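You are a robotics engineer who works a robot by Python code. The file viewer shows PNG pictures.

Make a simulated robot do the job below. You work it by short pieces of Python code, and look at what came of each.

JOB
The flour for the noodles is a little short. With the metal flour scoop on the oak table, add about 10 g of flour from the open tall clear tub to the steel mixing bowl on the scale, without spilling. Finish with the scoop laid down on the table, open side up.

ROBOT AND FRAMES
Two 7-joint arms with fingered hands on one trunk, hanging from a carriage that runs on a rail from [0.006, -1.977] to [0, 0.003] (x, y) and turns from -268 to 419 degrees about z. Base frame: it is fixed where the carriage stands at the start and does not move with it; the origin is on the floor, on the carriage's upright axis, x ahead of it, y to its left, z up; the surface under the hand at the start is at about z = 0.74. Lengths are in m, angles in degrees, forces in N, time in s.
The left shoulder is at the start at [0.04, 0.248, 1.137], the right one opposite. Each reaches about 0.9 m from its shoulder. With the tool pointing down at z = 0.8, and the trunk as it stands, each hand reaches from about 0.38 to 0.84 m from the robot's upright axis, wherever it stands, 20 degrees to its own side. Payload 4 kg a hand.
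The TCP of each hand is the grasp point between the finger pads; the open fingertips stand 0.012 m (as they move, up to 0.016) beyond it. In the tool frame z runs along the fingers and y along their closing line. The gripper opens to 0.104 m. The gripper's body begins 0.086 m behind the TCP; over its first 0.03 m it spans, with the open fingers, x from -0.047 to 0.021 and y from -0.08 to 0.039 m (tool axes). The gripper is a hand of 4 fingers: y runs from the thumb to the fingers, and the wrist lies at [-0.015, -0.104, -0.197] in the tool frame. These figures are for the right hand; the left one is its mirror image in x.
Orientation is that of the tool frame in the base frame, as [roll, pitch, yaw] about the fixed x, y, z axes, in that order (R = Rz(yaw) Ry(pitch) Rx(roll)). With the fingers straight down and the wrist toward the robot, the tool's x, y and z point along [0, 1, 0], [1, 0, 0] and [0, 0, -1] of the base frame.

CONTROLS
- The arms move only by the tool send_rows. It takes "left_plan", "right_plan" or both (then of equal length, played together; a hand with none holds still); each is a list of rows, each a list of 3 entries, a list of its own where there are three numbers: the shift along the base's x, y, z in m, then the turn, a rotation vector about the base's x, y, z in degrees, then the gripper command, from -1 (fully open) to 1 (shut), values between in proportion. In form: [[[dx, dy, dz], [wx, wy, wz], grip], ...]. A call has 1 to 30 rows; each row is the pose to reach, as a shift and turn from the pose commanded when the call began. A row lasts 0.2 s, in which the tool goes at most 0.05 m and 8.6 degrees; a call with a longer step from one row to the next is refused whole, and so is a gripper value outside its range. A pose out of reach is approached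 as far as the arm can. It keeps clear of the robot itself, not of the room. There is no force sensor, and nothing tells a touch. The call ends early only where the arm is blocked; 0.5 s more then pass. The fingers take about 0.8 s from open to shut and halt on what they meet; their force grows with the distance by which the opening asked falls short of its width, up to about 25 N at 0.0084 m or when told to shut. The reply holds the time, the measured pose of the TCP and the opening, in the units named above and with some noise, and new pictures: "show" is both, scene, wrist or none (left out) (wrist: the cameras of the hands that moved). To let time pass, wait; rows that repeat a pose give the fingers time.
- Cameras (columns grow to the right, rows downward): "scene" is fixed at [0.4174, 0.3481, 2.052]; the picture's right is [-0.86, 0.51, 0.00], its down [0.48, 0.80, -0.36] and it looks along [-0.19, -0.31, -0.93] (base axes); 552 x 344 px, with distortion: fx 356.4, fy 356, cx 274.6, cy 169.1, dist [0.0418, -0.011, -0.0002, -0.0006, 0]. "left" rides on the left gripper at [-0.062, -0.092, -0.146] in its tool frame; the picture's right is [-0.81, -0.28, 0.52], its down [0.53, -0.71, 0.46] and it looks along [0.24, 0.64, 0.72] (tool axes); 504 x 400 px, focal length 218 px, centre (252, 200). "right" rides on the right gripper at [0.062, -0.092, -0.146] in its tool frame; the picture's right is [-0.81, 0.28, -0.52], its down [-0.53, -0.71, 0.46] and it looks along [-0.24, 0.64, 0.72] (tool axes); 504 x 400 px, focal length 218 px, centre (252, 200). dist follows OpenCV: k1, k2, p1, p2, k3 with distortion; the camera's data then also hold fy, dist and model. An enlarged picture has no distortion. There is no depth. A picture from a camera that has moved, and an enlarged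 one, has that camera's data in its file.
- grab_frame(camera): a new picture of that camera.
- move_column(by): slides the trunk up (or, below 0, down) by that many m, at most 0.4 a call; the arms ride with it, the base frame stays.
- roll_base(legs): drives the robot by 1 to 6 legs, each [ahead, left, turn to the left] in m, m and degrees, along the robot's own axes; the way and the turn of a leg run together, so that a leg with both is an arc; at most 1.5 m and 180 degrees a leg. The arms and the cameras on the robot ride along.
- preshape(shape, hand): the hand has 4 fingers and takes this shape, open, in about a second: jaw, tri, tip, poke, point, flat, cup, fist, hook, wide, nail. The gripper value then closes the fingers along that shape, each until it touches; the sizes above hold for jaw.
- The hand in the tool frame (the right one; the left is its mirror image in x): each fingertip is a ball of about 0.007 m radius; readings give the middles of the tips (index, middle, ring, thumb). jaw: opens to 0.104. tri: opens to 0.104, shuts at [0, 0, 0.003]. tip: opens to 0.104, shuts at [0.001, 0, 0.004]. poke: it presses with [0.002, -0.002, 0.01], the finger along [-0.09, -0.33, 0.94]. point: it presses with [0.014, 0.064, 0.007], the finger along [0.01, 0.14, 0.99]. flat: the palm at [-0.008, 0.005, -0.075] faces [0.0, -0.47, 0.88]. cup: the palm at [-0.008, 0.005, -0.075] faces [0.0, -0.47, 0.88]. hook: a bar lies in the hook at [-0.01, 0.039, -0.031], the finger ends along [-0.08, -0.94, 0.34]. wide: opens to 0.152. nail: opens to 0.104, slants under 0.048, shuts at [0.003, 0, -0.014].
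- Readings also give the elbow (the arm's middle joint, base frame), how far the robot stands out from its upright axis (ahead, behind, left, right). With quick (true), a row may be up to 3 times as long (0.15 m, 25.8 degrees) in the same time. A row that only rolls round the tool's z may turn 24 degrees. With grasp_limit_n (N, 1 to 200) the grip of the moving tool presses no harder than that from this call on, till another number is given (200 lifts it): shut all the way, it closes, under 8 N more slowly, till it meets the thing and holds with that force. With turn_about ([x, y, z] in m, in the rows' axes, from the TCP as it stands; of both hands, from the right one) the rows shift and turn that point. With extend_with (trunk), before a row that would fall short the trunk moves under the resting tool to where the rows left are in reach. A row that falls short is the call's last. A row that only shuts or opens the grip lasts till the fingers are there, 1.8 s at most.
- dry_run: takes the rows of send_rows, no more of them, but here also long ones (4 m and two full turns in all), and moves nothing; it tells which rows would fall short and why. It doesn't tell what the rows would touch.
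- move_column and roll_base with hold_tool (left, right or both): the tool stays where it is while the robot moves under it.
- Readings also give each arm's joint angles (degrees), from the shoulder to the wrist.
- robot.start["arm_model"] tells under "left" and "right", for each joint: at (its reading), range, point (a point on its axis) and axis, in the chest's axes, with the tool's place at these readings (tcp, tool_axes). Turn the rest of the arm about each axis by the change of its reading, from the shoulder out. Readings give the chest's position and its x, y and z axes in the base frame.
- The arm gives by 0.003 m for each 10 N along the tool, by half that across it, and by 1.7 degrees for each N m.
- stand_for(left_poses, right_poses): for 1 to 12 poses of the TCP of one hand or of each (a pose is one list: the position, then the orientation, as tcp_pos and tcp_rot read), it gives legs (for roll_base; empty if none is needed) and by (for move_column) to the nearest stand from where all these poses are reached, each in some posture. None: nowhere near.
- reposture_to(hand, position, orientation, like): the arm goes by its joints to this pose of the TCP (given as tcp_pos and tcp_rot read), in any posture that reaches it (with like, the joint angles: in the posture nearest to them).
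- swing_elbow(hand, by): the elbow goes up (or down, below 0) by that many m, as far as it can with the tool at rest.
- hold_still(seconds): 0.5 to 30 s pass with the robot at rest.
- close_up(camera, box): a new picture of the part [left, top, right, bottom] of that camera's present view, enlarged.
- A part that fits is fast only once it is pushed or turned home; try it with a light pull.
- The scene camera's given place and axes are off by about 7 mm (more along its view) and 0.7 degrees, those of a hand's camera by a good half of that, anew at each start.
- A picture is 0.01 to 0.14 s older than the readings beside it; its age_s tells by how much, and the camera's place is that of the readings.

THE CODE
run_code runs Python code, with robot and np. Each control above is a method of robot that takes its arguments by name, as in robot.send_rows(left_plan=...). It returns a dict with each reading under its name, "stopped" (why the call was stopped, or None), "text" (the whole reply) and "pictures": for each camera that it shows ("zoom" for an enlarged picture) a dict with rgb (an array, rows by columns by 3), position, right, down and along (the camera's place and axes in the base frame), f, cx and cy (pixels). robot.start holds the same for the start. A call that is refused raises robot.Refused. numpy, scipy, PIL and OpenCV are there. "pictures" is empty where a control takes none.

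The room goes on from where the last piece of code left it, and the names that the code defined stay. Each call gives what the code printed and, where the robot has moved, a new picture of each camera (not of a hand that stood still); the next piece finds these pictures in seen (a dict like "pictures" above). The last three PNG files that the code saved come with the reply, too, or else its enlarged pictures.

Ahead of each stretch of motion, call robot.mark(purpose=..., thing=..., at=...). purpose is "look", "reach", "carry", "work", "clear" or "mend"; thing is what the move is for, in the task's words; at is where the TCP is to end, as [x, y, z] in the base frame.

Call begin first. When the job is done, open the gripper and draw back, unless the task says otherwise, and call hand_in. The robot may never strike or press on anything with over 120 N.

Request:
begin()

```text
The code runs in /workdir/runs/start0.
time: 0.0
left_tcp_pos: [0.5567, 0.3085, 1.1889]
left_tcp_rot: [179.9, 0.1, 90.2]
left_gripper_width: 0.1034
left_shape: jaw
left_fingertips: [[-0.006, 0.0578, 0.0028], [0.011, 0.0589, 0.004], [0.028, 0.0601, 0.0009], [-0.0007, -0.0589, 0.0022]]
left_joint angles: [75.6, 42.2, -26.3, 98.8, 55.0, -114.3, 28.0]
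left_elbow: [0.2874, 0.4529, 1.103]
right_tcp_pos: [0.6048, -0.1955, 1.2237]
right_tcp_rot: [-180.0, 0.0, 90.0]
right_gripper_width: 0.1038
right_shape: jaw
right_fingertips: [[0.0061, 0.0571, 0.0028], [-0.0113, 0.0583, 0.0047], [-0.0278, 0.0592, 0.0002], [-0.0003, -0.0589, 0.0019]]
right_joint angles: [100.7, 35.6, -59.2, 84.4, -112.9, 101.6, -139.3]
right_elbow: [0.3107, -0.4173, 1.2046]
trunk travel left (down, up): [-0.339, 0.424]
robot x, y, heading: [0.0041, -0.0006, 0.2]
stands out: [0.681, 0.094, 0.538, 0.498]
chest position: [-0.0, -0.0009, 1.1365]
chest axes: [[1.0, 0.0, 0.0], [0.0, 1.0, 0.0], [0.0, 0.0, 1.0]]
at 0 s; pictures: scene, right, left
```

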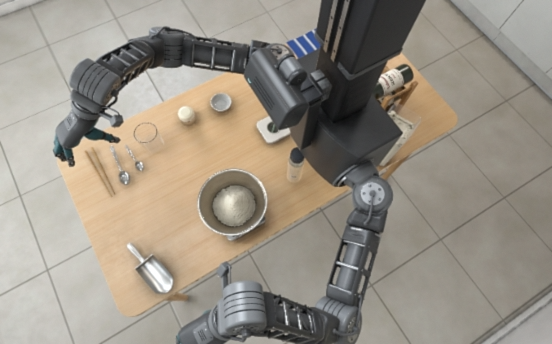

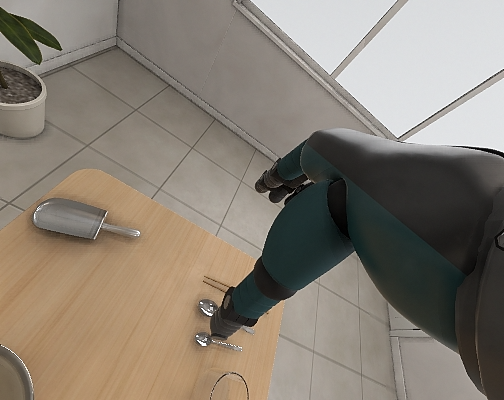

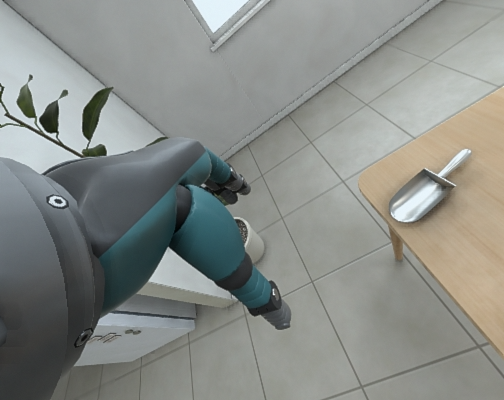

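```python
import numpy as np, cv2
from PIL import Image
print(robot.start.keys())
print(robot.start['arm_model'])
for k,v in robot.start['pictures'].items():
    print(k,{a:(b if a!='rgb' else b.shape) for a,b in v.items()})
a=robot.close_up(camera='scene',box=[40,60,300,330])
b=robot.close_up(camera='scene',box=[230,10,470,210])
c=robot.close_up(camera='scene',box=[180,155,290,255])
print(a['text'])
```

```text
dict_keys(['stopped', 'text', 'time', 'left_tcp_pos', 'left_tcp_rot', 'left_gripper_width', 'left_shape', 'left_fingertips', 'left_joint angles', 'left_elbow', 'right_tcp_pos', 'right_tcp_rot', 'right_gripper_width', 'right_shape', 'right_fingertips', 'right_joint angles', 'right_elbow', 'trunk travel left (down, up)', 'robot x, y, heading', 'stands out', 'chest position', 'chest axes', 'pictures', 'arm_model'])
{'left': {'at': [75.61, 42.18, -26.33, 98.84, 55.05, -114.3, 28.0], 'range': [[-66.0, 170.0], [-23.0, 147.0], [-147.0, 147.0], [2.0, 144.0], [-164.0, 164.0], [-115.0, 115.0], [-172.0, 172.0]], 'point': [[0.04, 0.1765, 0.0], [0.04, 0.2483, 0.0], [0.1099, 0.3136, -0.0179], [0.2886, 0.456, -0.0353], [0.3573, 0.4268, 0.0543], [0.4517, 0.3245, 0.2486], [0.4848, 0.3245, 0.2047]], 'axis': [[0.0, -1.0, 0.0], [0.2485, 0.0, 0.9686], [-0.7178, -0.6715, 0.1842], [0.4727, -0.6641, -0.5792], [-0.3949, 0.428, -0.8129], [-0.3749, -0.8829, -0.2827], [-0.6019, -0.0001, 0.7986]], 'slides': [False, False, False, False, False, False, False], 'tcp': [0.5561, 0.3095, 0.0514], 'tool_axes': [[0.0001, 1.0, 0.0001], [1.0, -0.0001, 0.0001], [0.0001, 0.0001, -1.0]]}, 'right': {'at': [100.71, 35.63, -59.24, 84.42, -112.86, 101.58, -139.33], 'range': [[-66.0, 170.0], [-23.0, 147.0], [-147.0, 147.0], [2.0, 144.0], [-164.0, 164.0], [-115.0, 115.0], [-172.0, 172.0]], 'point': [[0.04, -0.1765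, 0.0], [0.04, -0.2483, 0.0], [0.1177, -0.305, 0.0147], [0.3113, -0.4158, 0.0673], [0.3878, -0.3639, 0.1385], [0.5007, -0.2113, 0.2837], [0.5338, -0.2112, 0.2398]], 'axis': [[0.0, -1.0, 0.0], [0.1858, 0.0, -0.9826], [0.7986, -0.5825, 0.151], [-0.4524, -0.4157, 0.789], [0.4726, 0.6385, 0.6074], [-0.5211, 0.7583, -0.3917], [0.6014, 0.0006, -0.799]], 'slides': [False, False, False, False, False, False, False], 'tcp': [0.6051, -0.1961, 0.0864], 'tool_axes': [[-0.0006, 1.0, 0.0003], [1.0, 0.0006, -0.0005], [-0.0005, 0.0003, -1.0]]}}
scene {'position': array([0.4174, 0.3481, 2.052 ]), 'right': array([-0.8573,  0.5148,  0.    ]), 'down': array([ 0.4802,  0.7996, -0.3607]), 'along': array([-0.1857, -0.3092, -0.9327]), 'f': 356.4, 'cx': 274.6, 'cy': 169.1, 'fy': 356.0, 'dist': array([ 0.0418, -0.011 , -0.0002, -0.0006,  0.    ]), 'model': 'radial', 'age_s': 0.122, 'rgb': (344, 552, 3)}
right {'position': array([ 0.5123, -0.1327,  1.3697]), 'right': array([ 0.2755, -0.8111,  0.5159]), 'down': array([-0.7151, -0.5316, -0.4539]), 'along': array([ 0.6424, -0.2439, -0.7265]), 'f': 218.1, 'cx': 252.0, 'cy': 200.0, 'age_s': 0.101, 'rgb': (400, 504, 3)}
left {'position': array([0.4634, 0.2474, 1.3359]), 'right': array([-0.2753, -0.81  , -0.5178]), 'down': array([-0.713 ,  0.5333, -0.4552]), 'along': array([ 0.6449,  0.2438, -0.7244]), 'f': 218.1, 'cx': 252.0, 'cy': 200.0, 'age_s': 0.111, 'rgb': (400, 504, 3)}
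1.29 times; it has an f, cx and cy of its own
at 0 s; pictures: 002_zoom.png, 003_zoom.png, 004_zoom.png
```

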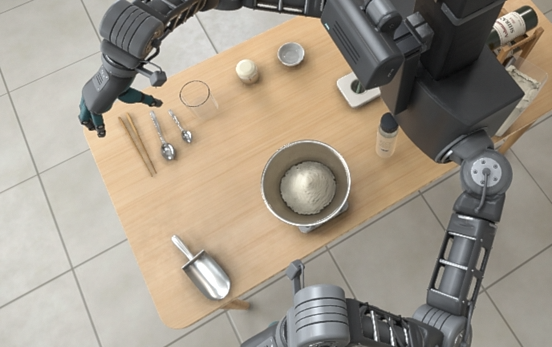

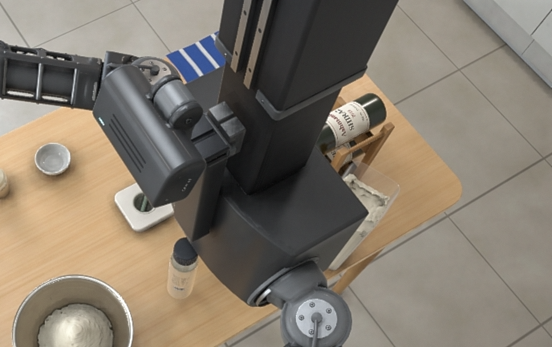

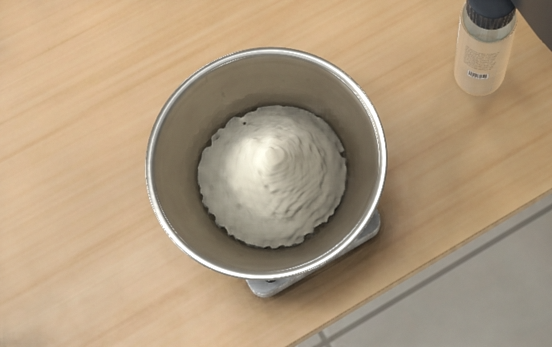

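```python
from scipy.spatial.transform import Rotation as Rot
def ray(p,u,v):
    x=(u-p['cx'])/p['f']; y=(v-p['cy'])/p.get('fy',p['f'])
    if 'dist' in p and p['dist'] is not None:
        K=np.array([[p['f'],0,p['cx']],[0,p.get('fy',p['f']),p['cy']],[0,0,1]])
        x,y=cv2.undistortPoints(np.array([[[u,v]]],float),K,np.array(p['dist']))[0,0]
    d=x*np.array(p['right'])+y*np.array(p['down'])+np.array(p['along'])
    return np.array(p['position']),d/np.linalg.norm(d)
def onz(p,u,v,z):
    o,d=ray(p,u,v); return o+d*(z-o[2])/d[2]
def proj(p,P):
    P=np.atleast_2d(P)-np.array(p['position'])
    c=np.stack([P@p['right'],P@p['down'],P@p['along']],1)
    K=np.array([[p['f'],0,p['cx']],[0,p.get('fy',p['f']),p['cy']],[0,0,1]])
    dist=np.array(p['dist']) if p.get('dist') is not None else np.zeros(5)
    return cv2.projectPoints(c.reshape(-1,1,3),np.zeros(3),np.zeros(3),K,dist)[0].reshape(-1,2)
def tri(*obs):
    A=np.zeros((3,3));b=np.zeros(3);rs=[]
    for p,u,v in obs:
        o,d=ray(p,u,v);M=np.eye(3)-np.outer(d,d);A+=M;b+=M@o;rs.append((o,M))
    X=np.linalg.solve(A,b)
    return X,[round(float(np.linalg.norm(M@(X-o))),4) for o,M in rs]
np.set_printoptions(precision=4,suppress=True)
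S0=robot.start['pictures']['scene']
for n,(u,v,z) in dict(c1=(128,318,.74),c2=(58,165,.74),c3=(459,122,.74),c4=(408,58,.74),bowl=(233,203,.88),tub=(405,125,.9),scoop=(155,275,.76),handle=(130,246,.76),bottle=(294,178,.74),sq=(272,130,.74),glass=(150,145,.74),wine=(400,75,.95)).items():
    print(n,onz(S0,u,v,z))
z1=robot.close_up(camera='scene',box=[360,55,460,185])
z2=robot.close_up(camera='scene',box=[110,232,200,302])
z3=robot.close_up(camera='scene',box=[205,205,285,255])
```

```text
c1 [0.8547 0.1201 0.74  ]
c2 [ 0.8729 -0.5371  0.74  ]
c3 [-0.6016  0.1256  0.74  ]
c4 [-0.625  -0.2358  0.74  ]
bowl [ 0.3688 -0.0072  0.88  ]
tub [-0.3048  0.0624  0.9   ]
scoop [0.7174 0.0441 0.76  ]
handle [ 0.7525 -0.0932  0.76  ]
bottle [ 0.1104 -0.0158  0.74  ]
sq [ 0.0763 -0.2406  0.74  ]
glass [ 0.5329 -0.4346  0.74  ]
wine [-0.3864 -0.0978  0.95  ]
at 0 s; pictures: 005_zoom.png, 006_zoom.png, 007_zoom.png
```

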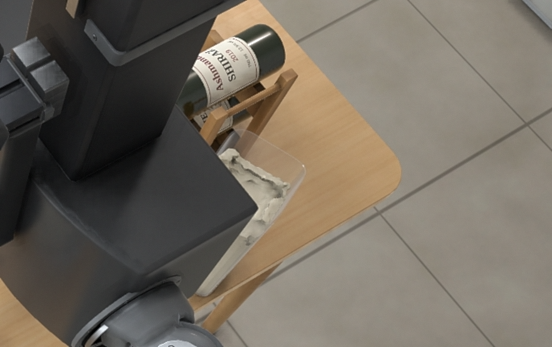

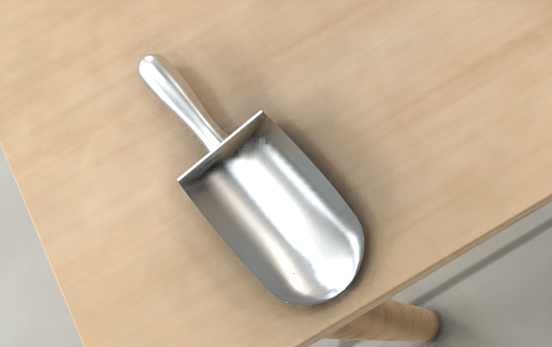

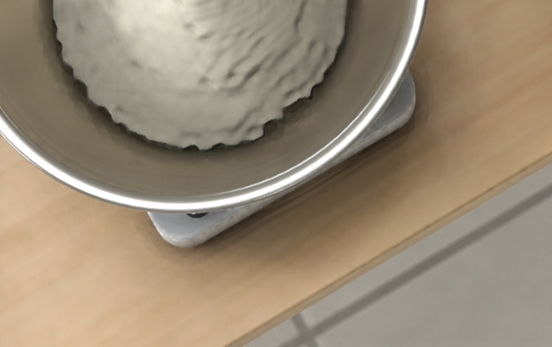

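```python
zr=robot.close_up(camera='right',box=[20,170,160,270])['pictures']['zoom']
zl=robot.close_up(camera='left',box=[370,135,490,235])['pictures']['zoom']
z4=robot.close_up(camera='scene',box=[240,90,330,190])['pictures']['zoom']
zs=z2['pictures']['zoom']
for z in (zr,zl,zs): print({a:(b if a!='rgb' else b.shape) for a,b in z.items()})
```

```text
{'position': array([ 0.5123, -0.1327,  1.3697]), 'right': array([ 0.2755, -0.8111,  0.5159]), 'down': array([-0.7151, -0.5316, -0.4539]), 'along': array([ 0.6424, -0.2439, -0.7265]), 'f': 785.3, 'cx': 835.2, 'cy': 128.0, 'age_s': 0.101, 'rgb': (400, 504, 3)}
{'position': array([0.4634, 0.2474, 1.3359]), 'right': array([-0.2753, -0.81  , -0.5178]), 'down': array([-0.713 ,  0.5333, -0.4552]), 'along': array([ 0.6449,  0.2438, -0.7244]), 'f': 872.5, 'cx': -460.0, 'cy': 260.0, 'age_s': 0.111, 'rgb': (400, 504, 3)}
{'position': array([0.4174, 0.3481, 2.052 ]), 'right': array([-0.8573,  0.5148,  0.    ]), 'down': array([ 0.4802,  0.7996, -0.3607]), 'along': array([-0.1857, -0.3092, -0.9327]), 'f': 1769.6, 'cx': 864.3, 'cy': -309.6, 'age_s': 0.122, 'rgb': (347, 552, 3)}
at 0 s; pictures: 008_zoom.png, 009_zoom.png, 010_zoom.png
```

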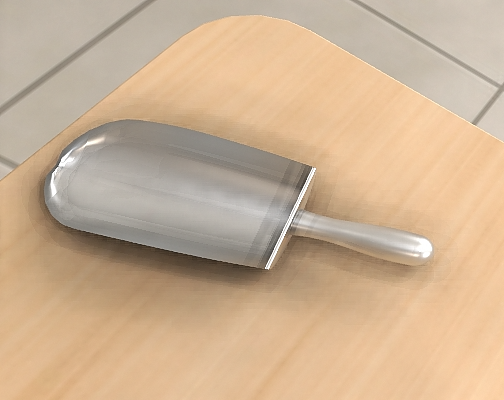

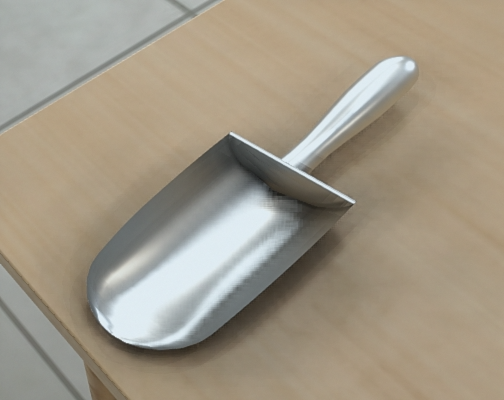

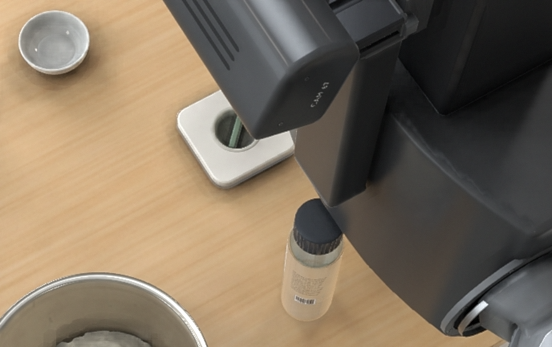

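```python
A=tri((zr,315,168),(zl,231,133),(zs,178,181)); B=tri((zr,268,269),(zl,354,203),(zs,263,111))
E=tri((zr,432,253),(zl,413,60),(zs,146,57))
N=tri((zr,297,222),(zl,295,166),(zs,218,145))
T=tri((zr,43,190),(zl,112,337),(zs,341,296))
for n,x in zip('ABENT',(A,B,E,N,T)): print(n,x)
print(np.linalg.norm(A[0]-B[0]))
z5=robot.close_up(camera='scene',box=[270,10,350,80])
```

```text
A (array([0.7433, 0.0038, 0.792 ]), [0.0081, 0.0087, 0.0158])
B (array([ 0.6766, -0.013 ,  0.7811]), [0.0078, 0.008, 0.0155])
E (array([ 0.732 , -0.0892,  0.7831]), [0.0078, 0.0089, 0.0155])
N (array([ 0.7112, -0.0078,  0.782 ]), [0.0089, 0.0086, 0.0169])
T (array([0.6783, 0.121 , 0.7581]), [0.0187, 0.0045, 0.0231])
0.06969598280006326
at 0 s; pictures: 011_zoom.png
```

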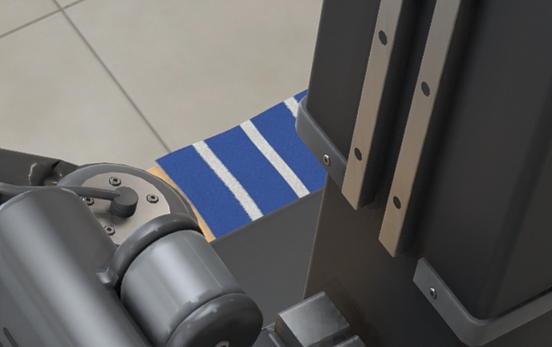

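```python
z6=robot.close_up(camera='scene',box=[222,222,262,247])['pictures']['zoom']
z7=robot.close_up(camera='scene',box=[375,100,435,170])['pictures']['zoom']
z8=robot.close_up(camera='right',box=[0,320,100,400])['pictures']['zoom']
p=z3['pictures']['zoom']
for uv in [(172,246),(414,112),(197,213)]: print(onz(p,*uv,0.765))
pc=c['pictures']['zoom']
for z in (0.86,0.89,0.92):
    print(z,[onz(pc,*uv,z) for uv in [(146,163),(386,163),(266,47),(266,279)]])
```

```text
[0.4401 0.0747 0.765 ]
[0.2964 0.0785 0.765 ]
[0.4207 0.0663 0.765 ]
0.86 [array([ 0.4712, -0.0795,  0.86  ]), array([0.2659, 0.0438, 0.86  ]), array([ 0.3092, -0.127 ,  0.86  ]), array([0.4239, 0.084 , 0.86  ])]
0.89 [array([ 0.4699, -0.0687,  0.89  ]), array([0.2697, 0.0515, 0.89  ]), array([ 0.3119, -0.1151,  0.89  ]), array([0.4238, 0.0907, 0.89  ])]
0.92 [array([ 0.4685, -0.0579,  0.92  ]), array([0.2735, 0.0592, 0.92  ]), array([ 0.3146, -0.1031,  0.92  ]), array([0.4236, 0.0973, 0.92  ])]
at 0 s; pictures: 012_zoom.png, 013_zoom.png, 014_zoom.png
```

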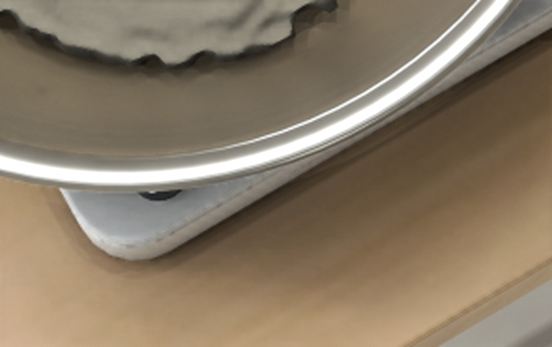

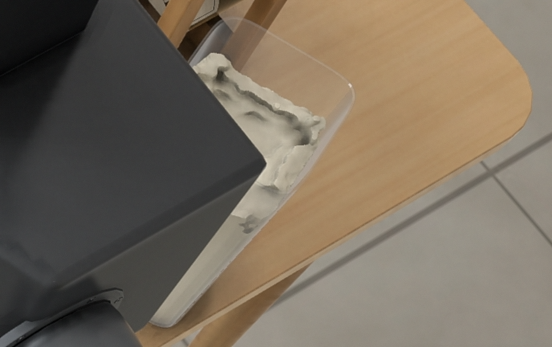

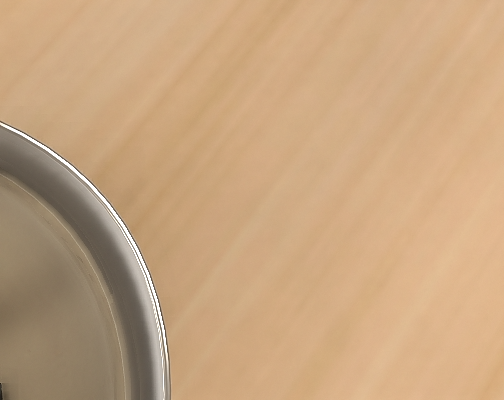

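```python
print('bottom',onz(z7,160,326,0.74),onz(z7,140,328,0.74))
for z in (0.86,0.9,0.94,0.98,1.02):
    print(z,onz(z7,354,92,z),onz(z7,235,17,z),onz(z7,218,22,z),'flour',onz(z7,325,122,z),onz(z7,215,55,z))
# right hand cam: bowl rim
pts=[(0,122),(60,162),(110,217),(150,295),(168,370),(171,398)]
for z in (0.86,0.88,0.90,0.92):
    P=np.array([onz(z8,*uv,z) for uv in pts]); print(z,P[:,:2].round(3).tolist())
z9=robot.close_up(camera='scene',box=[365,60,425,125])['pictures']['zoom']
```

```text
bottom [-0.2118  0.1181  0.74  ] [-0.1971  0.1113  0.74  ]
0.86 [-0.3978  0.0613  0.86  ] [-0.3609 -0.0379  0.86  ] [-0.3468 -0.0411  0.86  ] flour [-0.3624  0.0701  0.86  ] [-0.3268 -0.019   0.86  ]
0.9 [-0.3704  0.0709  0.9   ] [-0.3348 -0.0249  0.9   ] [-0.3212 -0.0281  0.9   ] flour [-0.3363  0.0795  0.9   ] [-0.3018 -0.0067  0.9   ]
0.94 [-0.3431  0.0805  0.94  ] [-0.3087 -0.012   0.94  ] [-0.2955 -0.015   0.94  ] flour [-0.3101  0.0888  0.94  ] [-0.2768  0.0056  0.94  ]
0.98 [-0.3157  0.0902  0.98  ] [-0.2826  0.001   0.98  ] [-0.2699 -0.0019  0.98  ] flour [-0.2839  0.0981  0.98  ] [-0.2519  0.0179  0.98  ]
1.02 [-0.2884  0.0998  1.02  ] [-0.2564  0.0139  1.02  ] [-0.2443  0.0111  1.02  ] flour [-0.2578  0.1074  1.02  ] [-0.2269  0.0303  1.02  ]
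0.86 [[0.465, -0.026], [0.462, -0.045], [0.454, -0.065], [0.442, -0.087], [0.429, -0.103], [0.424, -0.108]]
0.88 [[0.467, -0.03], [0.464, -0.048], [0.456, -0.068], [0.445, -0.089], [0.432, -0.104], [0.427, -0.109]]
0.9 [[0.469, -0.034], [0.466, -0.052], [0.459, -0.071], [0.447, -0.091], [0.435, -0.105], [0.431, -0.11]]
0.92 [[0.471, -0.038], [0.468, -0.055], [0.461, -0.073], [0.45, -0.092], [0.439, -0.107], [0.434, -0.111]]
at 0 s; pictures: 015_zoom.png
```

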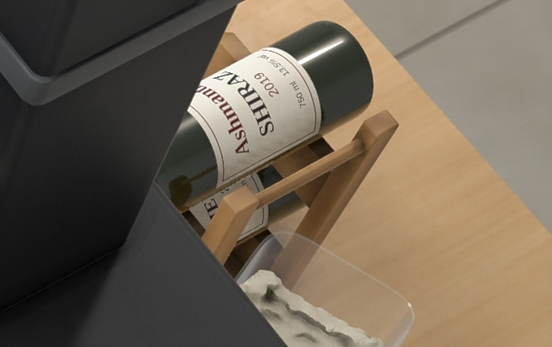

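```python
A=tri((zr,315,168),(zl,231,133)); B=tri((zr,268,269),(zl,354,203))
E=tri((zr,432,253),(zl,413,60)); N=tri((zr,297,222),(zl,295,166)); T=tri((zr,43,190),(zl,112,337))
for n,x in zip('ABENT',(A,B,E,N,T)): print(n,x)
print('table corner', tri((zr,245,16),(robot.start['pictures']['left'],360,180)))
from scipy.optimize import least_squares
AM=robot.start['arm_model']
def fk(hand,q,full=False):
    m=AM[hand]; R=np.eye(3); t=np.zeros(3); pts=[]
    for i in range(7):
        a=np.array(m['axis'][i]); a/=np.linalg.norm(a); p=np.array(m['point'][i])
        pts.append(R@p+t)
        Ri=Rot.from_rotvec(a*np.radians(q[i]-m['at'][i])).as_matrix()
        t=t+R@(p-Ri@p); R=R@Ri
    P=R@np.array(m['tcp'])+t; Rt=R@np.array(m['tool_axes']).T
    return (P,Rt,np.array(pts)) if full else (P,Rt)
def ik(hand,P,R,q0,stand=(0,0,0),cz=1.1365,w=0.0003):
    Rb=Rot.from_euler('z',stand[2],degrees=True).as_matrix()
    Pl=Rb.T@(np.array(P)-np.array([stand[0],stand[1],cz])); Rl=Rb.T@R
    rg=np.array(AM[hand]['range']); q0=np.clip(np.array(q0,float),rg[:,0]+1.01,rg[:,1]-1.01)
    def f(q):
        p,r=fk(hand,q)
        return np.r_[(p-Pl)*10,Rot.from_matrix(r@Rl.T).as_rotvec()*2,w*(q-q0)]
    s=least_squares(f,q0,bounds=(rg[:,0]+1,rg[:,1]-1))
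    p,r,pts=fk(hand,s.x,True)
    return s.x,np.linalg.norm(p-Pl),np.degrees(np.linalg.norm(Rot.from_matrix(r@Rl.T).as_rotvec())),(pts@Rb.T+np.array([stand[0],stand[1],cz]))
def eul(r): return Rot.from_euler('xyz',r,degrees=True).as_matrix()
def toeul(R): return Rot.from_matrix(R).as_euler('xyz',degrees=True)
def Rtool(h,p=0,r=0):
    # tool x along heading h, pitched p down; roll r about tool x
    return Rot.from_euler('ZYX',[h,p,180+r],degrees=True).as_matrix()
print(Rtool(90))
CAM={'left':dict(pos=np.array([-0.062,-0.092,-0.146]),right=np.array([-0.81,-0.2753,0.5178]),down=np.array([0.5333,-0.713,0.4552]),along=np.array([0.2438,0.6449,0.7244])),
     'right':dict(pos=np.array([0.062,-0.092,-0.146]),right=np.array([-0.8111,0.2755,-0.5159]),down=np.array([-0.5316,-0.7151,0.4539]),along=np.array([-0.2439,0.6424,0.7265]))}
def camat(hand,P,R):
    c=CAM[hand]; return dict(position=np.array(P)+R@c['pos'],right=R@c['right'],down=R@c['down'],along=R@c['along'],f=218.1,cx=252.,cy=200.)
ql=AM['left']['at']; qr=AM['right']['at']
for h in (20,5,-10):
  for r in (0,15,30):
    R=Rtool(h,0,r); C=np.array([0.40,0.38,1.04]); P=C-R@CAM['left']['pos']
    cam=camat('left',P,R)
    q,e,er,pts=ik('left',P,R,ql)
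    print(h,r,P.round(3),cam['along'].round(2),proj(cam,[[0.36,0.08,0.765],[0.36,0.0,0.92],[-0.27,0.05,0.9]]).round().tolist(),q.round(),round(e,4),round(er,1),pts[3].round(2))
```

```text
A (array([0.7334, 0.007 , 0.7957]), [0.0015, 0.0015])
B (array([ 0.6687, -0.01  ,  0.7814]), [0.0006, 0.0006])
E (array([ 0.7223, -0.0849,  0.7872]), [0.0019, 0.0019])
N (array([ 0.7012, -0.0049,  0.7851]), [0.0007, 0.0007])
T (array([0.6651, 0.1217, 0.7617]), [0.0068, 0.0068])
table corner (array([0.8188, 0.1215, 0.7621]), [0.0041, 0.0041])
[[ 0.  1.  0.]
 [ 1. -0. -0.]
 [ 0.  0. -1.]]
20 0 [0.49  0.315 0.894] [ 0.45 -0.52 -0.72] [[370.0, 109.0], [336.0, -28.0], [-4936.0, 3304.0]] [ 22.  42.  -2. 105.  79. -98. -46.] 0.0 0.0 [0.16 0.47 0.93]
20 15 [0.476 0.353 0.875] [ 0.38 -0.33 -0.87] [[336.0, 50.0], [303.0, -144.0], [-5362.0, 3998.0]] [ 27.  55. -16. 105.  78. -96. -43.] 0.0 0.0 [0.16 0.51 0.98]
20 30 [0.461 0.395 0.868] [ 0.3  -0.1  -0.95] [[303.0, -27.0], [255.0, -382.0], [-3850.0, 3314.0]] [ 38.  63. -33. 105.  76. -97. -41.] 0.0 0.0 [0.16 0.53 1.02]
5 0 [0.47  0.294 0.894] [ 0.3  -0.62 -0.72] [[319.0, 130.0], [265.0, 23.0], [1408.0, -829.0]] [  25.   41.   -5.  104.   83. -104.  -55.] 0.0 0.0 [0.17 0.46 0.93]
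5 15 [0.466 0.335 0.875] [ 0.28 -0.41 -0.87] [[285.0, 74.0], [218.0, -72.0], [1875.0, -1542.0]] [  30.   54.  -19.  105.   81. -100.  -54.] 0.0 0.0 [0.17 0.5  0.98]
5 30 [0.462 0.379 0.868] [ 0.26 -0.17 -0.95] [[246.0, 3.0], [136.0, -251.0], [6579.0, -7752.0]] [ 39.  61. -35. 106.  76. -99. -53.] 0.0 0.0 [0.17 0.52 1.02]
-10 0 [0.445 0.279 0.894] [ 0.13 -0.68 -0.72] [[279.0, 154.0], [211.0, 70.0], [652.0, -322.0]] [  26.   40.   -8.  105.   88. -110.  -64.] 0.0 0.0 [0.18 0.46 0.92]
-10 15 [0.452 0.319 0.875] [ 0.16 -0.47 -0.87] [[244.0, 102.0], [155.0, -7.0], [738.0, -640.0]] [  31.   53.  -21.  107.   84. -104.  -65.] 0.0 0.0 [0.17 0.5  0.98]
-10 30 [0.46  0.363 0.868] [ 0.21 -0.24 -0.95] [[201.0, 39.0], [58.0, -139.0], [1188.0, -1867.0]] [  40.   61.  -37.  108.   77. -101.  -64.] 0.0 0.0 [0.17 0.52 1.02]
at 0 s; pictures: none, as the robot has not moved
```

```python
def margin(hand,q):
    rg=np.array(AM[hand]['range']); return np.minimum(q-rg[:,0],rg[:,1]-q).min()
for h in (10,-5,-20,-35):
  for r in (-15,-30):
   for p in (0,-20,20):
    R=Rtool(h,p,r); C=np.array([0.43,0.38,1.02]); P=C-R@CAM['left']['pos']
    cam=camat('left',P,R)
    q,e,er,pts=ik('left',P,R,ql)
    print(h,r,p,P.round(3),proj(cam,[[0.36,0.08,0.765],[0.36,0.0,0.92],[-0.27,0.05,0.9]]).round().tolist(),q.round(),round(e,4),round(er,1),round(margin('left',q)))
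```

```text
10 -15 0 [0.513 0.266 0.903] [[386.0, 156.0], [334.0, 50.0], [3267.0, -1849.0]] [  26.   32.    1.   96.   84. -100.  -57.] 0.0 0.0 15
10 -15 -20 [0.549 0.272 0.931] [[434.0, 89.0], [338.0, -5.0], [-915.0, 1622.0]] [ 25.  33.   3. 102.  80. -91. -69.] 0.0 0.0 24
10 -15 20 [0.47  0.258 0.889] [[337.0, 200.0], [320.0, 94.0], [1036.0, -60.0]] [  26.   29.    1.   92.   89. -109.  -44.] 0.0 0.0 6
10 -30 0 [0.518 0.24  0.94 ] [[431.0, 212.0], [368.0, 109.0], [3792.0, -1819.0]] [  26.   22.   10.   96.   88. -102.  -57.] 0.0 0.0 13
10 -30 -20 [0.541 0.245 0.966] [[480.0, 145.0], [369.0, 65.0], [-2805.0, 3610.0]] [ 26.  22.  11. 101.  86. -96. -71.] 0.0 0.0 19
10 -30 20 [0.487 0.235 0.923] [[375.0, 255.0], [354.0, 147.0], [1441.0, -44.0]] [  25.   21.   10.   92.   91. -107.  -42.] 0.0 0.0 8
-5 -15 0 [0.481 0.248 0.903] [[334.0, 178.0], [274.0, 92.0], [814.0, -307.0]] [  28.   30.   -2.   96.   89. -109.  -64.] 0.0 0.0 6
-5 -15 -20 [0.517 0.245 0.931] [[377.0, 134.0], [285.0, 68.0], [1270.0, -1363.0]] [  26.   30.    2.  101.   86. -100.  -76.] 0.0 0.0 15
-5 -15 20 [0.437 0.252 0.889] [[289.0, 205.0], [258.0, 109.0], [633.0, 2.0]] [  27.   33.   -7.   92.   97. -114.  -50.] 0.0 0.0 1
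-5 -30 0 [0.478 0.223 0.94 ] [[372.0, 231.0], [308.0, 145.0], [834.0, -193.0]] [  28.   20.    8.   95.   94. -112.  -60.] 0.0 0.0 3
-5 -30 -20 [0.502 0.22  0.966] [[418.0, 187.0], [319.0, 124.0], [908.0, -611.0]] [  27.   19.   10.  100.   91. -107.  -75.] 0.0 0.0 8
-5 -30 20 [0.447 0.225 0.923] [[322.0, 257.0], [292.0, 160.0], [718.0, 58.0]] [  26.   24.    4.   92.  100. -114.  -45.] 0.0 0.0 1
-20 -15 0 [0.445 0.24  0.903] [[294.0, 202.0], [226.0, 130.0], [505.0, -107.0]] [  29.   33.   -7.   97.   97. -114.  -70.] 0.0 0.0 1
-20 -15 -20 [0.479 0.227 0.931] [[338.0, 173.0], [249.0, 124.0], [520.0, -326.0]] [  27.   27.    1.  102.   91. -111.  -82.] 0.0 0.0 4
-20 -15 20 [0.404 0.255 0.889] [[247.0, 218.0], [202.0, 128.0], [466.0, 32.0]] [  31.   42.  -20.   94.  109. -114.  -58.] 0.0 0.0 1
-20 -30 0 [0.436 0.215 0.94 ] [[327.0, 254.0], [260.0, 178.0], [530.0, -21.0]] [  28.   28.   -2.   95.  107. -114.  -64.] 0.0 0.0 1
-20 -30 -20 [0.458 0.207 0.966] [[376.0, 227.0], [282.0, 174.0], [512.0, -153.0]] [  28.   22.    6.  100.  102. -114.  -77.] 0.0 0.0 1
-20 -30 20 [0.407 0.226 0.923] [[275.0, 267.0], [237.0, 176.0], [509.0, 91.0]] [  28.   34.  -10.   92.  115. -114.  -51.] 0.0 0.0 1
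-35 -15 0 [0.408 0.241 0.903] [[260.0, 232.0], [183.0, 170.0], [375.0, -18.0]] [  32.   42.  -19.   99.  109. -114.  -78.] 0.0 0.0 1
-35 -15 -20 [0.438 0.22  0.931] [[311.0, 212.0], [221.0, 175.0], [365.0, -105.0]] [  27.   33.   -5.  103.  102. -114.  -88.] 0.0 0.0 1
-35 -15 20 [0.372 0.266 0.889] [[206.0, 237.0], [144.0, 152.0], [365.0, 53.0]] [  40.   51.  -38.   96.  118. -114.  -69.] 0.0 0.0 1
-35 -30 0 [0.393 0.219 0.94 ] [[289.0, 283.0], [216.0, 213.0], [406.0, 54.0]] [  30.   39.  -15.   97.  121. -114.  -72.] 0.0 0.0 1
-35 -30 -20 [0.413 0.206 0.966] [[346.0, 267.0], [252.0, 220.0], [391.0, -8.0]] [  28.   32.   -5.  101.  117. -114.  -83.] 0.0 0.0 1
-35 -30 20 [0.368 0.237 0.923] [[232.0, 284.0], [183.0, 195.0], [400.0, 112.0]] [  34.   46.  -28.   94.  127. -114.  -61.] 0.0 0.0 1
at 0 s; pictures: none, as the robot has not moved
```

```python
def toolpose(tip,h,p,dr,tipS=np.array([0.158,0,0.025])):
    Rs=Rtool(h,p,0); P=np.array(tip)-Rs@tipS
    return P,Rtool(h,p,dr)
for cz in (1.1365,1.26):
 for dr in (0,-15):
  print('cz',cz,'dr',dr)
  q,e,er,pts=ik('right',[0.709,-0.036,0.78],Rtool(104.8,0,-12+dr),qr,cz=cz); print(' grasp',q.round(),round(e,4),round(margin('right',q)),pts[3].round(2)); qg=q
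  for hh in (90,60):
   q=qg
   for p in (0,25,45):
    P,R=toolpose([0.36,0.0,0.92-p*0.001],hh,p,dr); q,e,er,pts=ik('right',P,R,q,cz=cz); print(' pour',hh,p,P.round(2),q.round(),round(e,4),round(margin('right',q)),pts[3].round(2))
  q=qg
  for p in (0,45,70):
    P,R=toolpose([-0.29,0.04,0.98-p*0.001],200,p,dr); q,e,er,pts=ik('right',P,R,q,stand=(0,-0.35,120),cz=cz); print(' tub',p,P.round(2),q.round(),round(e,4),round(margin('right',q)),pts[3].round(2))
```

```text
cz 1.1365 dr 0
 grasp [  63.   20.  -77.   70. -150.   47. -130.] 0.0 14 [ 0.32 -0.33  1.  ]
 pour 90 0 [ 0.36 -0.16  0.94] [  77.   56.  -73.  143. -121.   98.  -99.] 0.0217 1 [ 0.24 -0.5   1.1 ]
 pour 90 25 [ 0.36 -0.13  0.98] [ 103.   35.  -93.  141. -113.  114.  -89.] 0.0 1 [ 0.32 -0.41  1.2 ]
 pour 90 45 [ 0.36 -0.09  1.  ] [ 121.   11. -107.  127.  -97.  114.  -88.] 0.0 1 [ 0.32 -0.28  1.3 ]
 pour 60 0 [ 0.28 -0.14  0.94] [103.  30. -97. 143. -98. 114. -38.] 0.0295 1 [ 0.33 -0.38  1.2 ]
 pour 60 25 [ 0.29 -0.11  0.98] [ 117.   19. -102.  135.  -81.  114.  -49.] 0.0 1 [ 0.32 -0.33  1.27]
 pour 60 45 [ 0.31 -0.08  1.  ] [ 127.    1. -112.  116.  -68.  114.  -67.] 0.0 1 [ 0.31 -0.23  1.32]
 tub 0 [-0.14  0.09  1.  ] [  76.   38.  -65.  128. -128.  110.  -96.] 0.0 5 [0.21 0.13 1.08]
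 tub 45 [-0.2   0.07  1.06] [ 122.    1. -108.   95.  -96.  114. -105.] 0.0 1 [0.04 0.04 1.3 ]
 tub 70 [-0.26  0.05  1.07] [ 127.  -22. -122.   74.  -90.  114. -124.] 0.0103 1 [-0.05 -0.05  1.3 ]
cz 1.1365 dr -15
 grasp [  99.    7. -143.   76. -163.   35.  -54.] 0.0043 1 [ 0.36 -0.27  1.16]
 pour 90 0 [ 0.36 -0.16  0.94] [ 155.   17. -146.  143. -112.   49.  -59.] 0.0465 1 [ 0.2  -0.33  1.41]
 pour 90 25 [ 0.36 -0.13  0.98] [ 159.    3. -131.  143.  -97.   67.  -67.] 0.0156 1 [ 0.18 -0.24  1.43]
 pour 90 45 [ 0.36 -0.09  1.  ] [ 159.   -8. -123.  136.  -88.   77.  -79.] 0.0 8 [ 0.17 -0.18  1.43]
 pour 60 0 [ 0.28 -0.14  0.94] [ 128.    5. -115.  143.  -89.  102.  -19.] 0.0312 1 [ 0.3  -0.25  1.33]
 pour 60 25 [ 0.29 -0.11  0.98] [ 130.    8. -109.  139.  -81.  108.  -43.] 0.0 5 [ 0.29 -0.26  1.34]
 pour 60 45 [ 0.31 -0.08  1.  ] [ 131.   -5. -112.  121.  -74.  114.  -64.] 0.0 1 [ 0.29 -0.19  1.34]
 tub 0 [-0.14  0.09  1.  ] [ 143.   27. -130.  136. -116.   70.  -59.] 0.0 8 [0.21 0.04 1.36]
 tub 45 [-0.2   0.07  1.06] [ 140.   -4. -121.  106.  -93.   95.  -98.] 0.0 19 [ 0.04 -0.03  1.37]
 tub 70 [-0.26  0.05  1.07] [ 128.  -22. -121.   83.  -99.  112. -122.] 0.0 1 [-0.05 -0.06  1.3 ]
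cz 1.26 dr 0
 grasp [  54.   11.  -78.   50. -159.   32. -128.] 0.0 5 [ 0.31 -0.28  1.08]
 pour 90 0 [ 0.36 -0.16  0.94] [  52.   59.  -79.  143. -154.   88.  -98.] 0.0116 1 [ 0.2  -0.51  1.14]
 pour 90 25 [ 0.36 -0.13  0.98] [  82.   34. -102.  138. -139.  114.  -88.] 0.0 1 [ 0.32 -0.41  1.22]
 pour 90 45 [ 0.36 -0.09  1.  ] [ 104.    6. -117.  124. -112.  114.  -80.] 0.0 1 [ 0.36 -0.26  1.32]
 pour 60 0 [ 0.28 -0.14  0.94] [  82.   31. -113.  143. -133.  114.  -35.] 0.0183 1 [ 0.33 -0.39  1.21]
 pour 60 25 [ 0.29 -0.11  0.98] [  98.   16. -112.  133. -101.  114.  -42.] 0.0 1 [ 0.36 -0.31  1.29]
 pour 60 45 [ 0.31 -0.08  1.  ] [ 106.   -2. -118.  113.  -83.  114.  -57.] 0.0 1 [ 0.35 -0.21  1.34]
 tub 0 [-0.14  0.09  1.  ] [  57.   39.  -68.  128. -149.  103.  -98.] 0.0 12 [0.24 0.1  1.12]
 tub 45 [-0.2   0.07  1.06] [ 106.    0. -111.   96. -108.  114.  -97.] 0.0 1 [0.01 0.07 1.34]
 tub 70 [-0.26  0.05  1.07] [ 109.  -22. -124.   73. -100.  114. -115.] 0.0131 1 [-0.07 -0.02  1.34]
cz 1.26 dr -15
 grasp [  33.    4.  -34.   52. -163.   16. -171.] 0.0067 1 [ 0.24 -0.25  1.  ]
 pour 90 0 [ 0.36 -0.16  0.94] [ 106.   33. -143.  143. -163.   85.  -49.] 0.0307 1 [ 0.32 -0.41  1.32]
 pour 90 25 [ 0.36 -0.13  0.98] [ 110.   17. -130.  143. -137.  103.  -61.] 0.0029 1 [ 0.35 -0.32  1.35]
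 pour 90 45 [ 0.36 -0.09  1.  ] [ 108.    1. -124.  131. -122.  114.  -72.] 0.0 1 [ 0.35 -0.23  1.34]
 pour 60 0 [ 0.28 -0.14  0.94] [  98.    7. -131.  143. -124.  114.   -7.] 0.0108 1 [ 0.36 -0.26  1.28]
 pour 60 25 [ 0.29 -0.11  0.98] [ 105.    2. -121.  134. -101.  114.  -32.] 0.0 1 [ 0.36 -0.24  1.33]
 pour 60 45 [ 0.31 -0.08  1.  ] [ 111.  -10. -122.  117.  -87.  114.  -53.] 0.0 1 [ 0.34 -0.16  1.36]
 tub 0 [-0.14  0.09  1.  ] [  66.   41.  -85.  134. -163.  101.  -86.] 0.0 1 [0.24 0.11 1.15]
 tub 45 [-0.2   0.07  1.06] [ 107.    1. -114.  106. -120.  114.  -93.] 0.0 1 [0.02 0.07 1.34]
 tub 70 [-0.26  0.05  1.07] [ 109.  -22. -124.   82. -111.  114. -113.] 0.0045 1 [-0.07 -0.02  1.34]
at 0 s; pictures: none, as the robot has not moved
```

```python
def ikm(hand,P,R,q0,stand=(0,0,0),cz=1.1365):
    Rb=Rot.from_euler('z',stand[2],degrees=True).as_matrix()
    Pl=Rb.T@(np.array(P)-np.array([stand[0],stand[1],cz])); Rl=Rb.T@R
    rg=np.array(AM[hand]['range']); q0=np.clip(np.array(q0,float),rg[:,0]+1.01,rg[:,1]-1.01)
    def f(q):
        p,r=fk(hand,q); m=np.minimum(q-rg[:,0],rg[:,1]-q)
        return np.r_[(p-Pl)*10,Rot.from_matrix(r@Rl.T).as_rotvec()*2,0.0001*(q-q0),0.03*np.exp(-m/15)]
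    s=least_squares(f,q0,bounds=(rg[:,0]+0.5,rg[:,1]-0.5),max_nfev=40)
    p,r,pts=fk(hand,s.x,True)
    return s.x,np.linalg.norm(p-Pl),np.degrees(np.linalg.norm(Rot.from_matrix(r@Rl.T).as_rotvec())),(pts@Rb.T+np.array([stand[0],stand[1],cz]))
import time
t0=time.time()
qg=[63,20,-77,70,-150,47,-130]
for cz in (1.1365,1.24):
  for st in [(0,0,0),(0,0,-20),(0,-0.15,0),(0,-0.2,20)]:
    for hh in (105,125,145):
      q=qg; out=[]
      for p in (0,25,45):
        P,R=toolpose([0.36,0.0,0.94-p*0.0013],hh,p,0); q,e,er,pts=ikm('right',P,R,q,stand=st,cz=cz); out.append((round(margin('right',q)),round(e,3)))
      print(cz,st,hh,out,q.round())
print(time.time()-t0)
```

```text
1.1365 (0, 0, 0) 105 [(1, np.float64(0.0)), (4, np.float64(0.0)), (12, np.float64(0.0))] [ 139.   10. -117.  132.  -98.   91.  -97.]
1.1365 (0, 0, 0) 125 [(13, np.float64(0.0)), (7, np.float64(0.0)), (7, np.float64(0.0))] [ 130.   21. -114.  137. -118.   87. -114.]
1.1365 (0, 0, 0) 145 [(3, np.float64(0.0)), (13, np.float64(0.0)), (5, np.float64(0.0))] [ 123.   32. -111.  139. -132.   75. -132.]
1.1365 (0, 0, -20) 105 [(17, np.float64(0.0)), (18, np.float64(0.0)), (21, np.float64(0.0))] [ 130.   -2. -107.  120. -108.   89. -109.]
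1.1365 (0, 0, -20) 125 [(22, np.float64(0.0)), (23, np.float64(0.0)), (20, np.float64(0.0))] [ 122.    7. -106.  124. -124.   80. -124.]
1.1365 (0, 0, -20) 145 [(1, np.float64(0.007)), (21, np.float64(0.0)), (19, np.float64(0.0))] [ 125.   12. -110.  125. -131.   59. -135.]
1.1365 (0, -0.15, 0) 105 [(13, np.float64(0.0)), (24, np.float64(0.0)), (11, np.float64(0.0))] [ 131.  -12. -109.  106.  -93.   97. -101.]
1.1365 (0, -0.15, 0) 125 [(23, np.float64(0.0)), (25, np.float64(0.0)), (19, np.float64(0.0))] [ 126.   -4. -107.  113. -110.   90. -113.]
1.1365 (0, -0.15, 0) 145 [(21, np.float64(0.0)), (30, np.float64(0.0)), (27, np.float64(0.0))] [ 119.    4. -105.  117. -125.   79. -128.]
1.1365 (0, -0.2, 20) 105 [(4, np.float64(0.0)), (19, np.float64(0.0)), (16, np.float64(0.0))] [ 137.   -7. -118.  108.  -81.   97.  -93.]
1.1365 (0, -0.2, 20) 125 [(12, np.float64(0.0)), (18, np.float64(0.0)), (24, np.float64(0.0))] [ 133.    1. -116.  116.  -99.   91. -103.]
1.1365 (0, -0.2, 20) 145 [(25, np.float64(0.0)), (21, np.float64(0.0)), (23, np.float64(0.0))] [ 125.   11. -112.  121. -118.   86. -118.]
1.24 (0, 0, 0) 105 [(2, np.float64(0.0)), (4, np.float64(0.0)), (13, np.float64(0.0))] [ 123.    3. -125.  131. -111.   93.  -85.]
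1.24 (0, 0, 0) 125 [(15, np.float64(0.0)), (8, np.float64(0.0)), (9, np.float64(0.0))] [ 116.   15. -123.  135. -134.   91. -103.]
1.24 (0, 0, 0) 145 [(10, np.float64(0.0)), (14, np.float64(0.0)), (7, np.float64(0.0))] [ 114.   24. -125.  137. -150.   76. -119.]
1.24 (0, 0, -20) 105 [(18, np.float64(0.0)), (18, np.float64(0.0)), (17, np.float64(0.0))] [ 113.   -6. -115.  119. -123.   95. -102.]
1.24 (0, 0, -20) 125 [(28, np.float64(0.0)), (23, np.float64(0.0)), (21, np.float64(0.0))] [ 110.    2. -115.  123. -139.   82. -116.]
1.24 (0, 0, -20) 145 [(1, np.float64(0.005)), (29, np.float64(0.0)), (15, np.float64(0.0))] [ 112.    7. -119.  123. -149.   63. -126.]
1.24 (0, -0.15, 0) 105 [(14, np.float64(0.0)), (24, np.float64(0.0)), (7, np.float64(0.0))] [ 113.  -16. -114.  105. -107.  102.  -94.]
1.24 (0, -0.15, 0) 125 [(25, np.float64(0.0)), (25, np.float64(0.0)), (15, np.float64(0.0))] [ 109.   -8. -113.  111. -126.   95. -107.]
1.24 (0, -0.15, 0) 145 [(26, np.float64(0.0)), (30, np.float64(0.0)), (23, np.float64(0.0))] [ 107.   -0. -113.  116. -139.   81. -121.]
1.24 (0, -0.2, 20) 105 [(6, np.float64(0.0)), (19, np.float64(0.0)), (13, np.float64(0.0))] [ 119.  -10. -122.  107.  -93.   99.  -83.]
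1.24 (0, -0.2, 20) 125 [(14, np.float64(0.0)), (19, np.float64(0.0)), (20, np.float64(0.0))] [ 117.   -3. -121.  115. -112.   94.  -95.]
1.24 (0, -0.2, 20) 145 [(26, np.float64(0.0)), (22, np.float64(0.0)), (24, np.float64(0.0))] [ 112.    7. -119.  120. -132.   88. -110.]
12.361478567123413
at 0 s; pictures: none, as the robot has not moved
```

```python
from scipy.spatial.transform import Slerp, RotationSpline
from scipy.interpolate import CubicSpline, PchipInterpolator
state={'r':robot.start}
def pose(hand,r=None):
    r=r or state['r']; return np.array(r[hand+'_tcp_pos']),eul(r[hand+'_tcp_rot'])
def torows(P0,R0,poses):
    return [[(np.array(P)-P0).round(5).tolist(),np.degrees(Rot.from_matrix(R@R0.T).as_rotvec()).round(3).tolist(),float(g)] for P,R,g in poses]
def ease(n,a=0.25):
    t=np.linspace(0,1,400); v=np.minimum(1,np.minimum(t/a+0.15,(1-t)/a+0.05)); s=np.cumsum(v); s=(s-s[0])/(s[-1]-s[0])
    return np.interp(np.arange(1,n+1)/n,t,s)
def path(keys,n,a=0.25):
    # keys: list of (P,R,g) starting with the present pose; smooth curve through them, by arc length
    Ps=np.array([k[0] for k in keys]); Rs=Rot.from_matrix([k[1] for k in keys]); gs=[k[2] for k in keys]
    d=[max(np.linalg.norm(Ps[i+1]-Ps[i])/0.05,np.degrees((Rs[i+1]*Rs[i].inv()).magnitude())/8.6,1e-3) for i in range(len(keys)-1)]
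    s=np.r_[0,np.cumsum(d)]; s/=s[-1]; u=np.clip(ease(n,a),0,1)
    Pf=PchipInterpolator(s,Ps) if len(keys)>2 else (lambda x:Ps[0]+np.outer(x,Ps[1]-Ps[0]))
    return list(zip(Pf(u),Slerp(s,Rs)(u).as_matrix(),np.interp(u,s,gs)))
def steps(P0,R0,poses):
    L=[(P0,R0,0)]+list(poses)
    return round(max(np.linalg.norm(L[i+1][0]-L[i][0]) for i in range(len(poses))),4),round(max(np.degrees(Rot.from_matrix(L[i+1][1]@L[i][1].T).magnitude()) for i in range(len(poses))),2)
def show(r):
    state['r']=r
    print({k:r[k] for k in r if k in('stopped','time','left_tcp_pos','left_tcp_rot','right_tcp_pos','right_tcp_rot','right_gripper_width','right_fingertips','left_joint angles','right_joint angles','right_elbow','left_elbow','robot x, y, heading','chest position')})
PL0,RL0=pose('left'); PR0,RR0=pose('right')
RL1=Rtool(-22,12,-30); PL1=np.array([0.46,0.41,1.02])-RL1@CAM['left']['pos']
print(PL1,proj(camat('left',PL1,RL1),[[0.36,0.08,0.765],[0.36,0.0,0.92],[-0.27,0.05,0.9],[-0.27,0.05,0.74],[0.08,-0.24,0.95]]).round().tolist())
RR1=Rtool(104.8,0,-12); G=np.array([0.709,-0.036,0.782]); PR1=G-RR1[:,2]*0.085
n=19
pl=path([(PL0,RL0,-1),(PL1,RL1,-1)],n); pr=path([(PR0,RR0,-1),(PR1,RR1,-0.1)],n)
print(steps(PL0,RL0,pl),steps(PR0,RR0,pr))
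d=robot.dry_run(left_plan=torows(PL0,RL0,pl),right_plan=torows(PR0,RR0,pr)); print(d['text'])
```

```text
[0.4435 0.252  0.9284] [[296.0, 249.0], [249.0, 172.0], [492.0, 56.0], [493.0, 123.0], [297.0, 114.0]]
(np.float64(0.0191), np.float64(7.4)) (np.float64(0.0264), np.float64(1.26))
every row is in reach
left fingertips at the last pose, as now bent (base frame): [[0.423, 0.205, 0.955], [0.438, 0.198, 0.952], [0.454, 0.192, 0.952], [0.456, 0.302, 0.898]]
right fingertips at the last pose, as now bent (base frame): [[0.746, -0.021, 0.874], [0.752, -0.037, 0.874], [0.755, -0.053, 0.878], [0.637, -0.056, 0.851]]
at 0 s; pictures: scene
```

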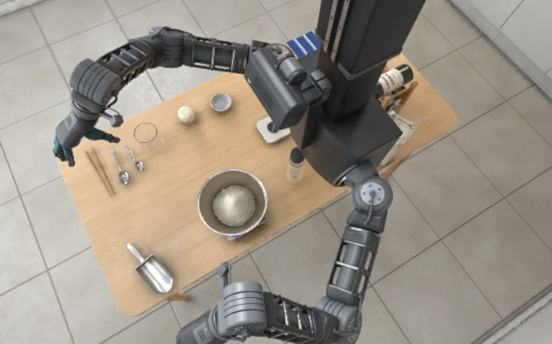

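```python
RL1=Rtool(-28,12,-30); PL1=np.array([0.48,0.41,1.02])-RL1@CAM['left']['pos']
print(PL1,proj(camat('left',PL1,RL1),[[0.36,0.08,0.765],[0.36,0.0,0.92],[-0.27,0.05,0.9],[-0.27,0.05,0.74],[0.08,-0.24,0.95]]).round().tolist())
n=19
pl=path([(PL0,RL0,-1),(PL1,RL1,-1)],n); pr=path([(PR0,RR0,-1),(PR1,RR1,-0.1)],n)
print(steps(PL0,RL0,pl),steps(PR0,RR0,pr))
d=robot.dry_run(left_plan=torows(PL0,RL0,pl),right_plan=torows(PR0,RR0,pr)); print(d['text'][:200])
if d['text'].startswith('every row'):
    robot.mark(purpose='reach',thing='metal flour scoop',at=PR1.tolist())
    r=robot.send_rows(left_plan=torows(PL0,RL0,pl),right_plan=torows(PR0,RR0,pr)); show(r)
```

```text
[0.4471 0.2546 0.9284] [[286.0, 251.0], [237.0, 176.0], [448.0, 70.0], [453.0, 129.0], [279.0, 122.0]]
(np.float64(0.019), np.float64(7.78)) (np.float64(0.0264), np.float64(1.26))
every row is in reach
left fingertips at the last pose, as now bent (base frame): [[0.422, 0.21, 0.955], [0.436, 0.201, 0.952], [0.452, 0.194, 0.952], [0.465, 0.303, 0.898]]
right fingertips at the la
{'stopped': None, 'time': 4.3, 'left_tcp_pos': [0.4472, 0.2556, 0.9281], 'left_tcp_rot': [150.1, 11.7, -28.2], 'left_joint angles': [45.5, 46.1, -35.2, 79.1, 127.2, -110.6, -73.4], 'left_elbow': [0.2255, 0.4688, 0.9884], 'right_tcp_pos': [0.6931, -0.0408, 0.865], 'right_tcp_rot': [168.1, -0.1, 104.7], 'right_gripper_width': 0.0578, 'right_fingertips': [[0.0063, 0.0363, 0.0038], [-0.011, 0.0361, 0.0041], [-0.027, 0.0373, -0.0004], [-0.0007, -0.0369, 0.0026]], 'right_joint angles': [69.3, 25.4, -76.3, 82.1, -144.4, 55.7, -129.7], 'right_elbow': [0.3303, -0.3596, 1.0371], 'robot x, y, heading': [0.0041, -0.0006, 0.2], 'chest position': [0.0012, 0.0013, 1.1386]}
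at 4 s; pictures: scene, right, left
```

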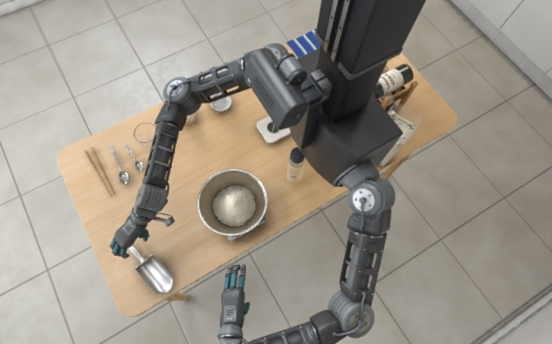

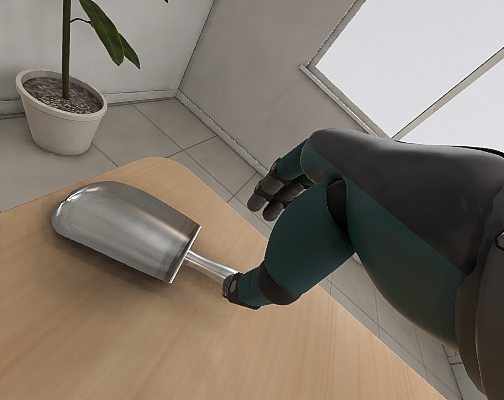

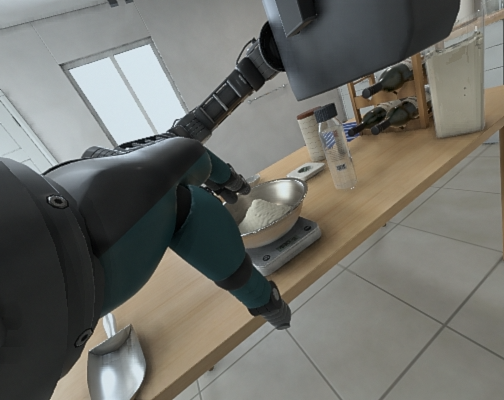

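```python
L1=seen['left']; R1=seen['right']
zd=robot.close_up(camera='left',box=[245,210,329,277])['pictures']['zoom']
zt=robot.close_up(camera='left',box=[330,0,504,150])['pictures']['zoom']
zb=robot.close_up(camera='left',box=[215,80,385,240])['pictures']['zoom']
```

```text
at 4 s; pictures: 021_zoom.png, 022_zoom.png, 023_zoom.png
```

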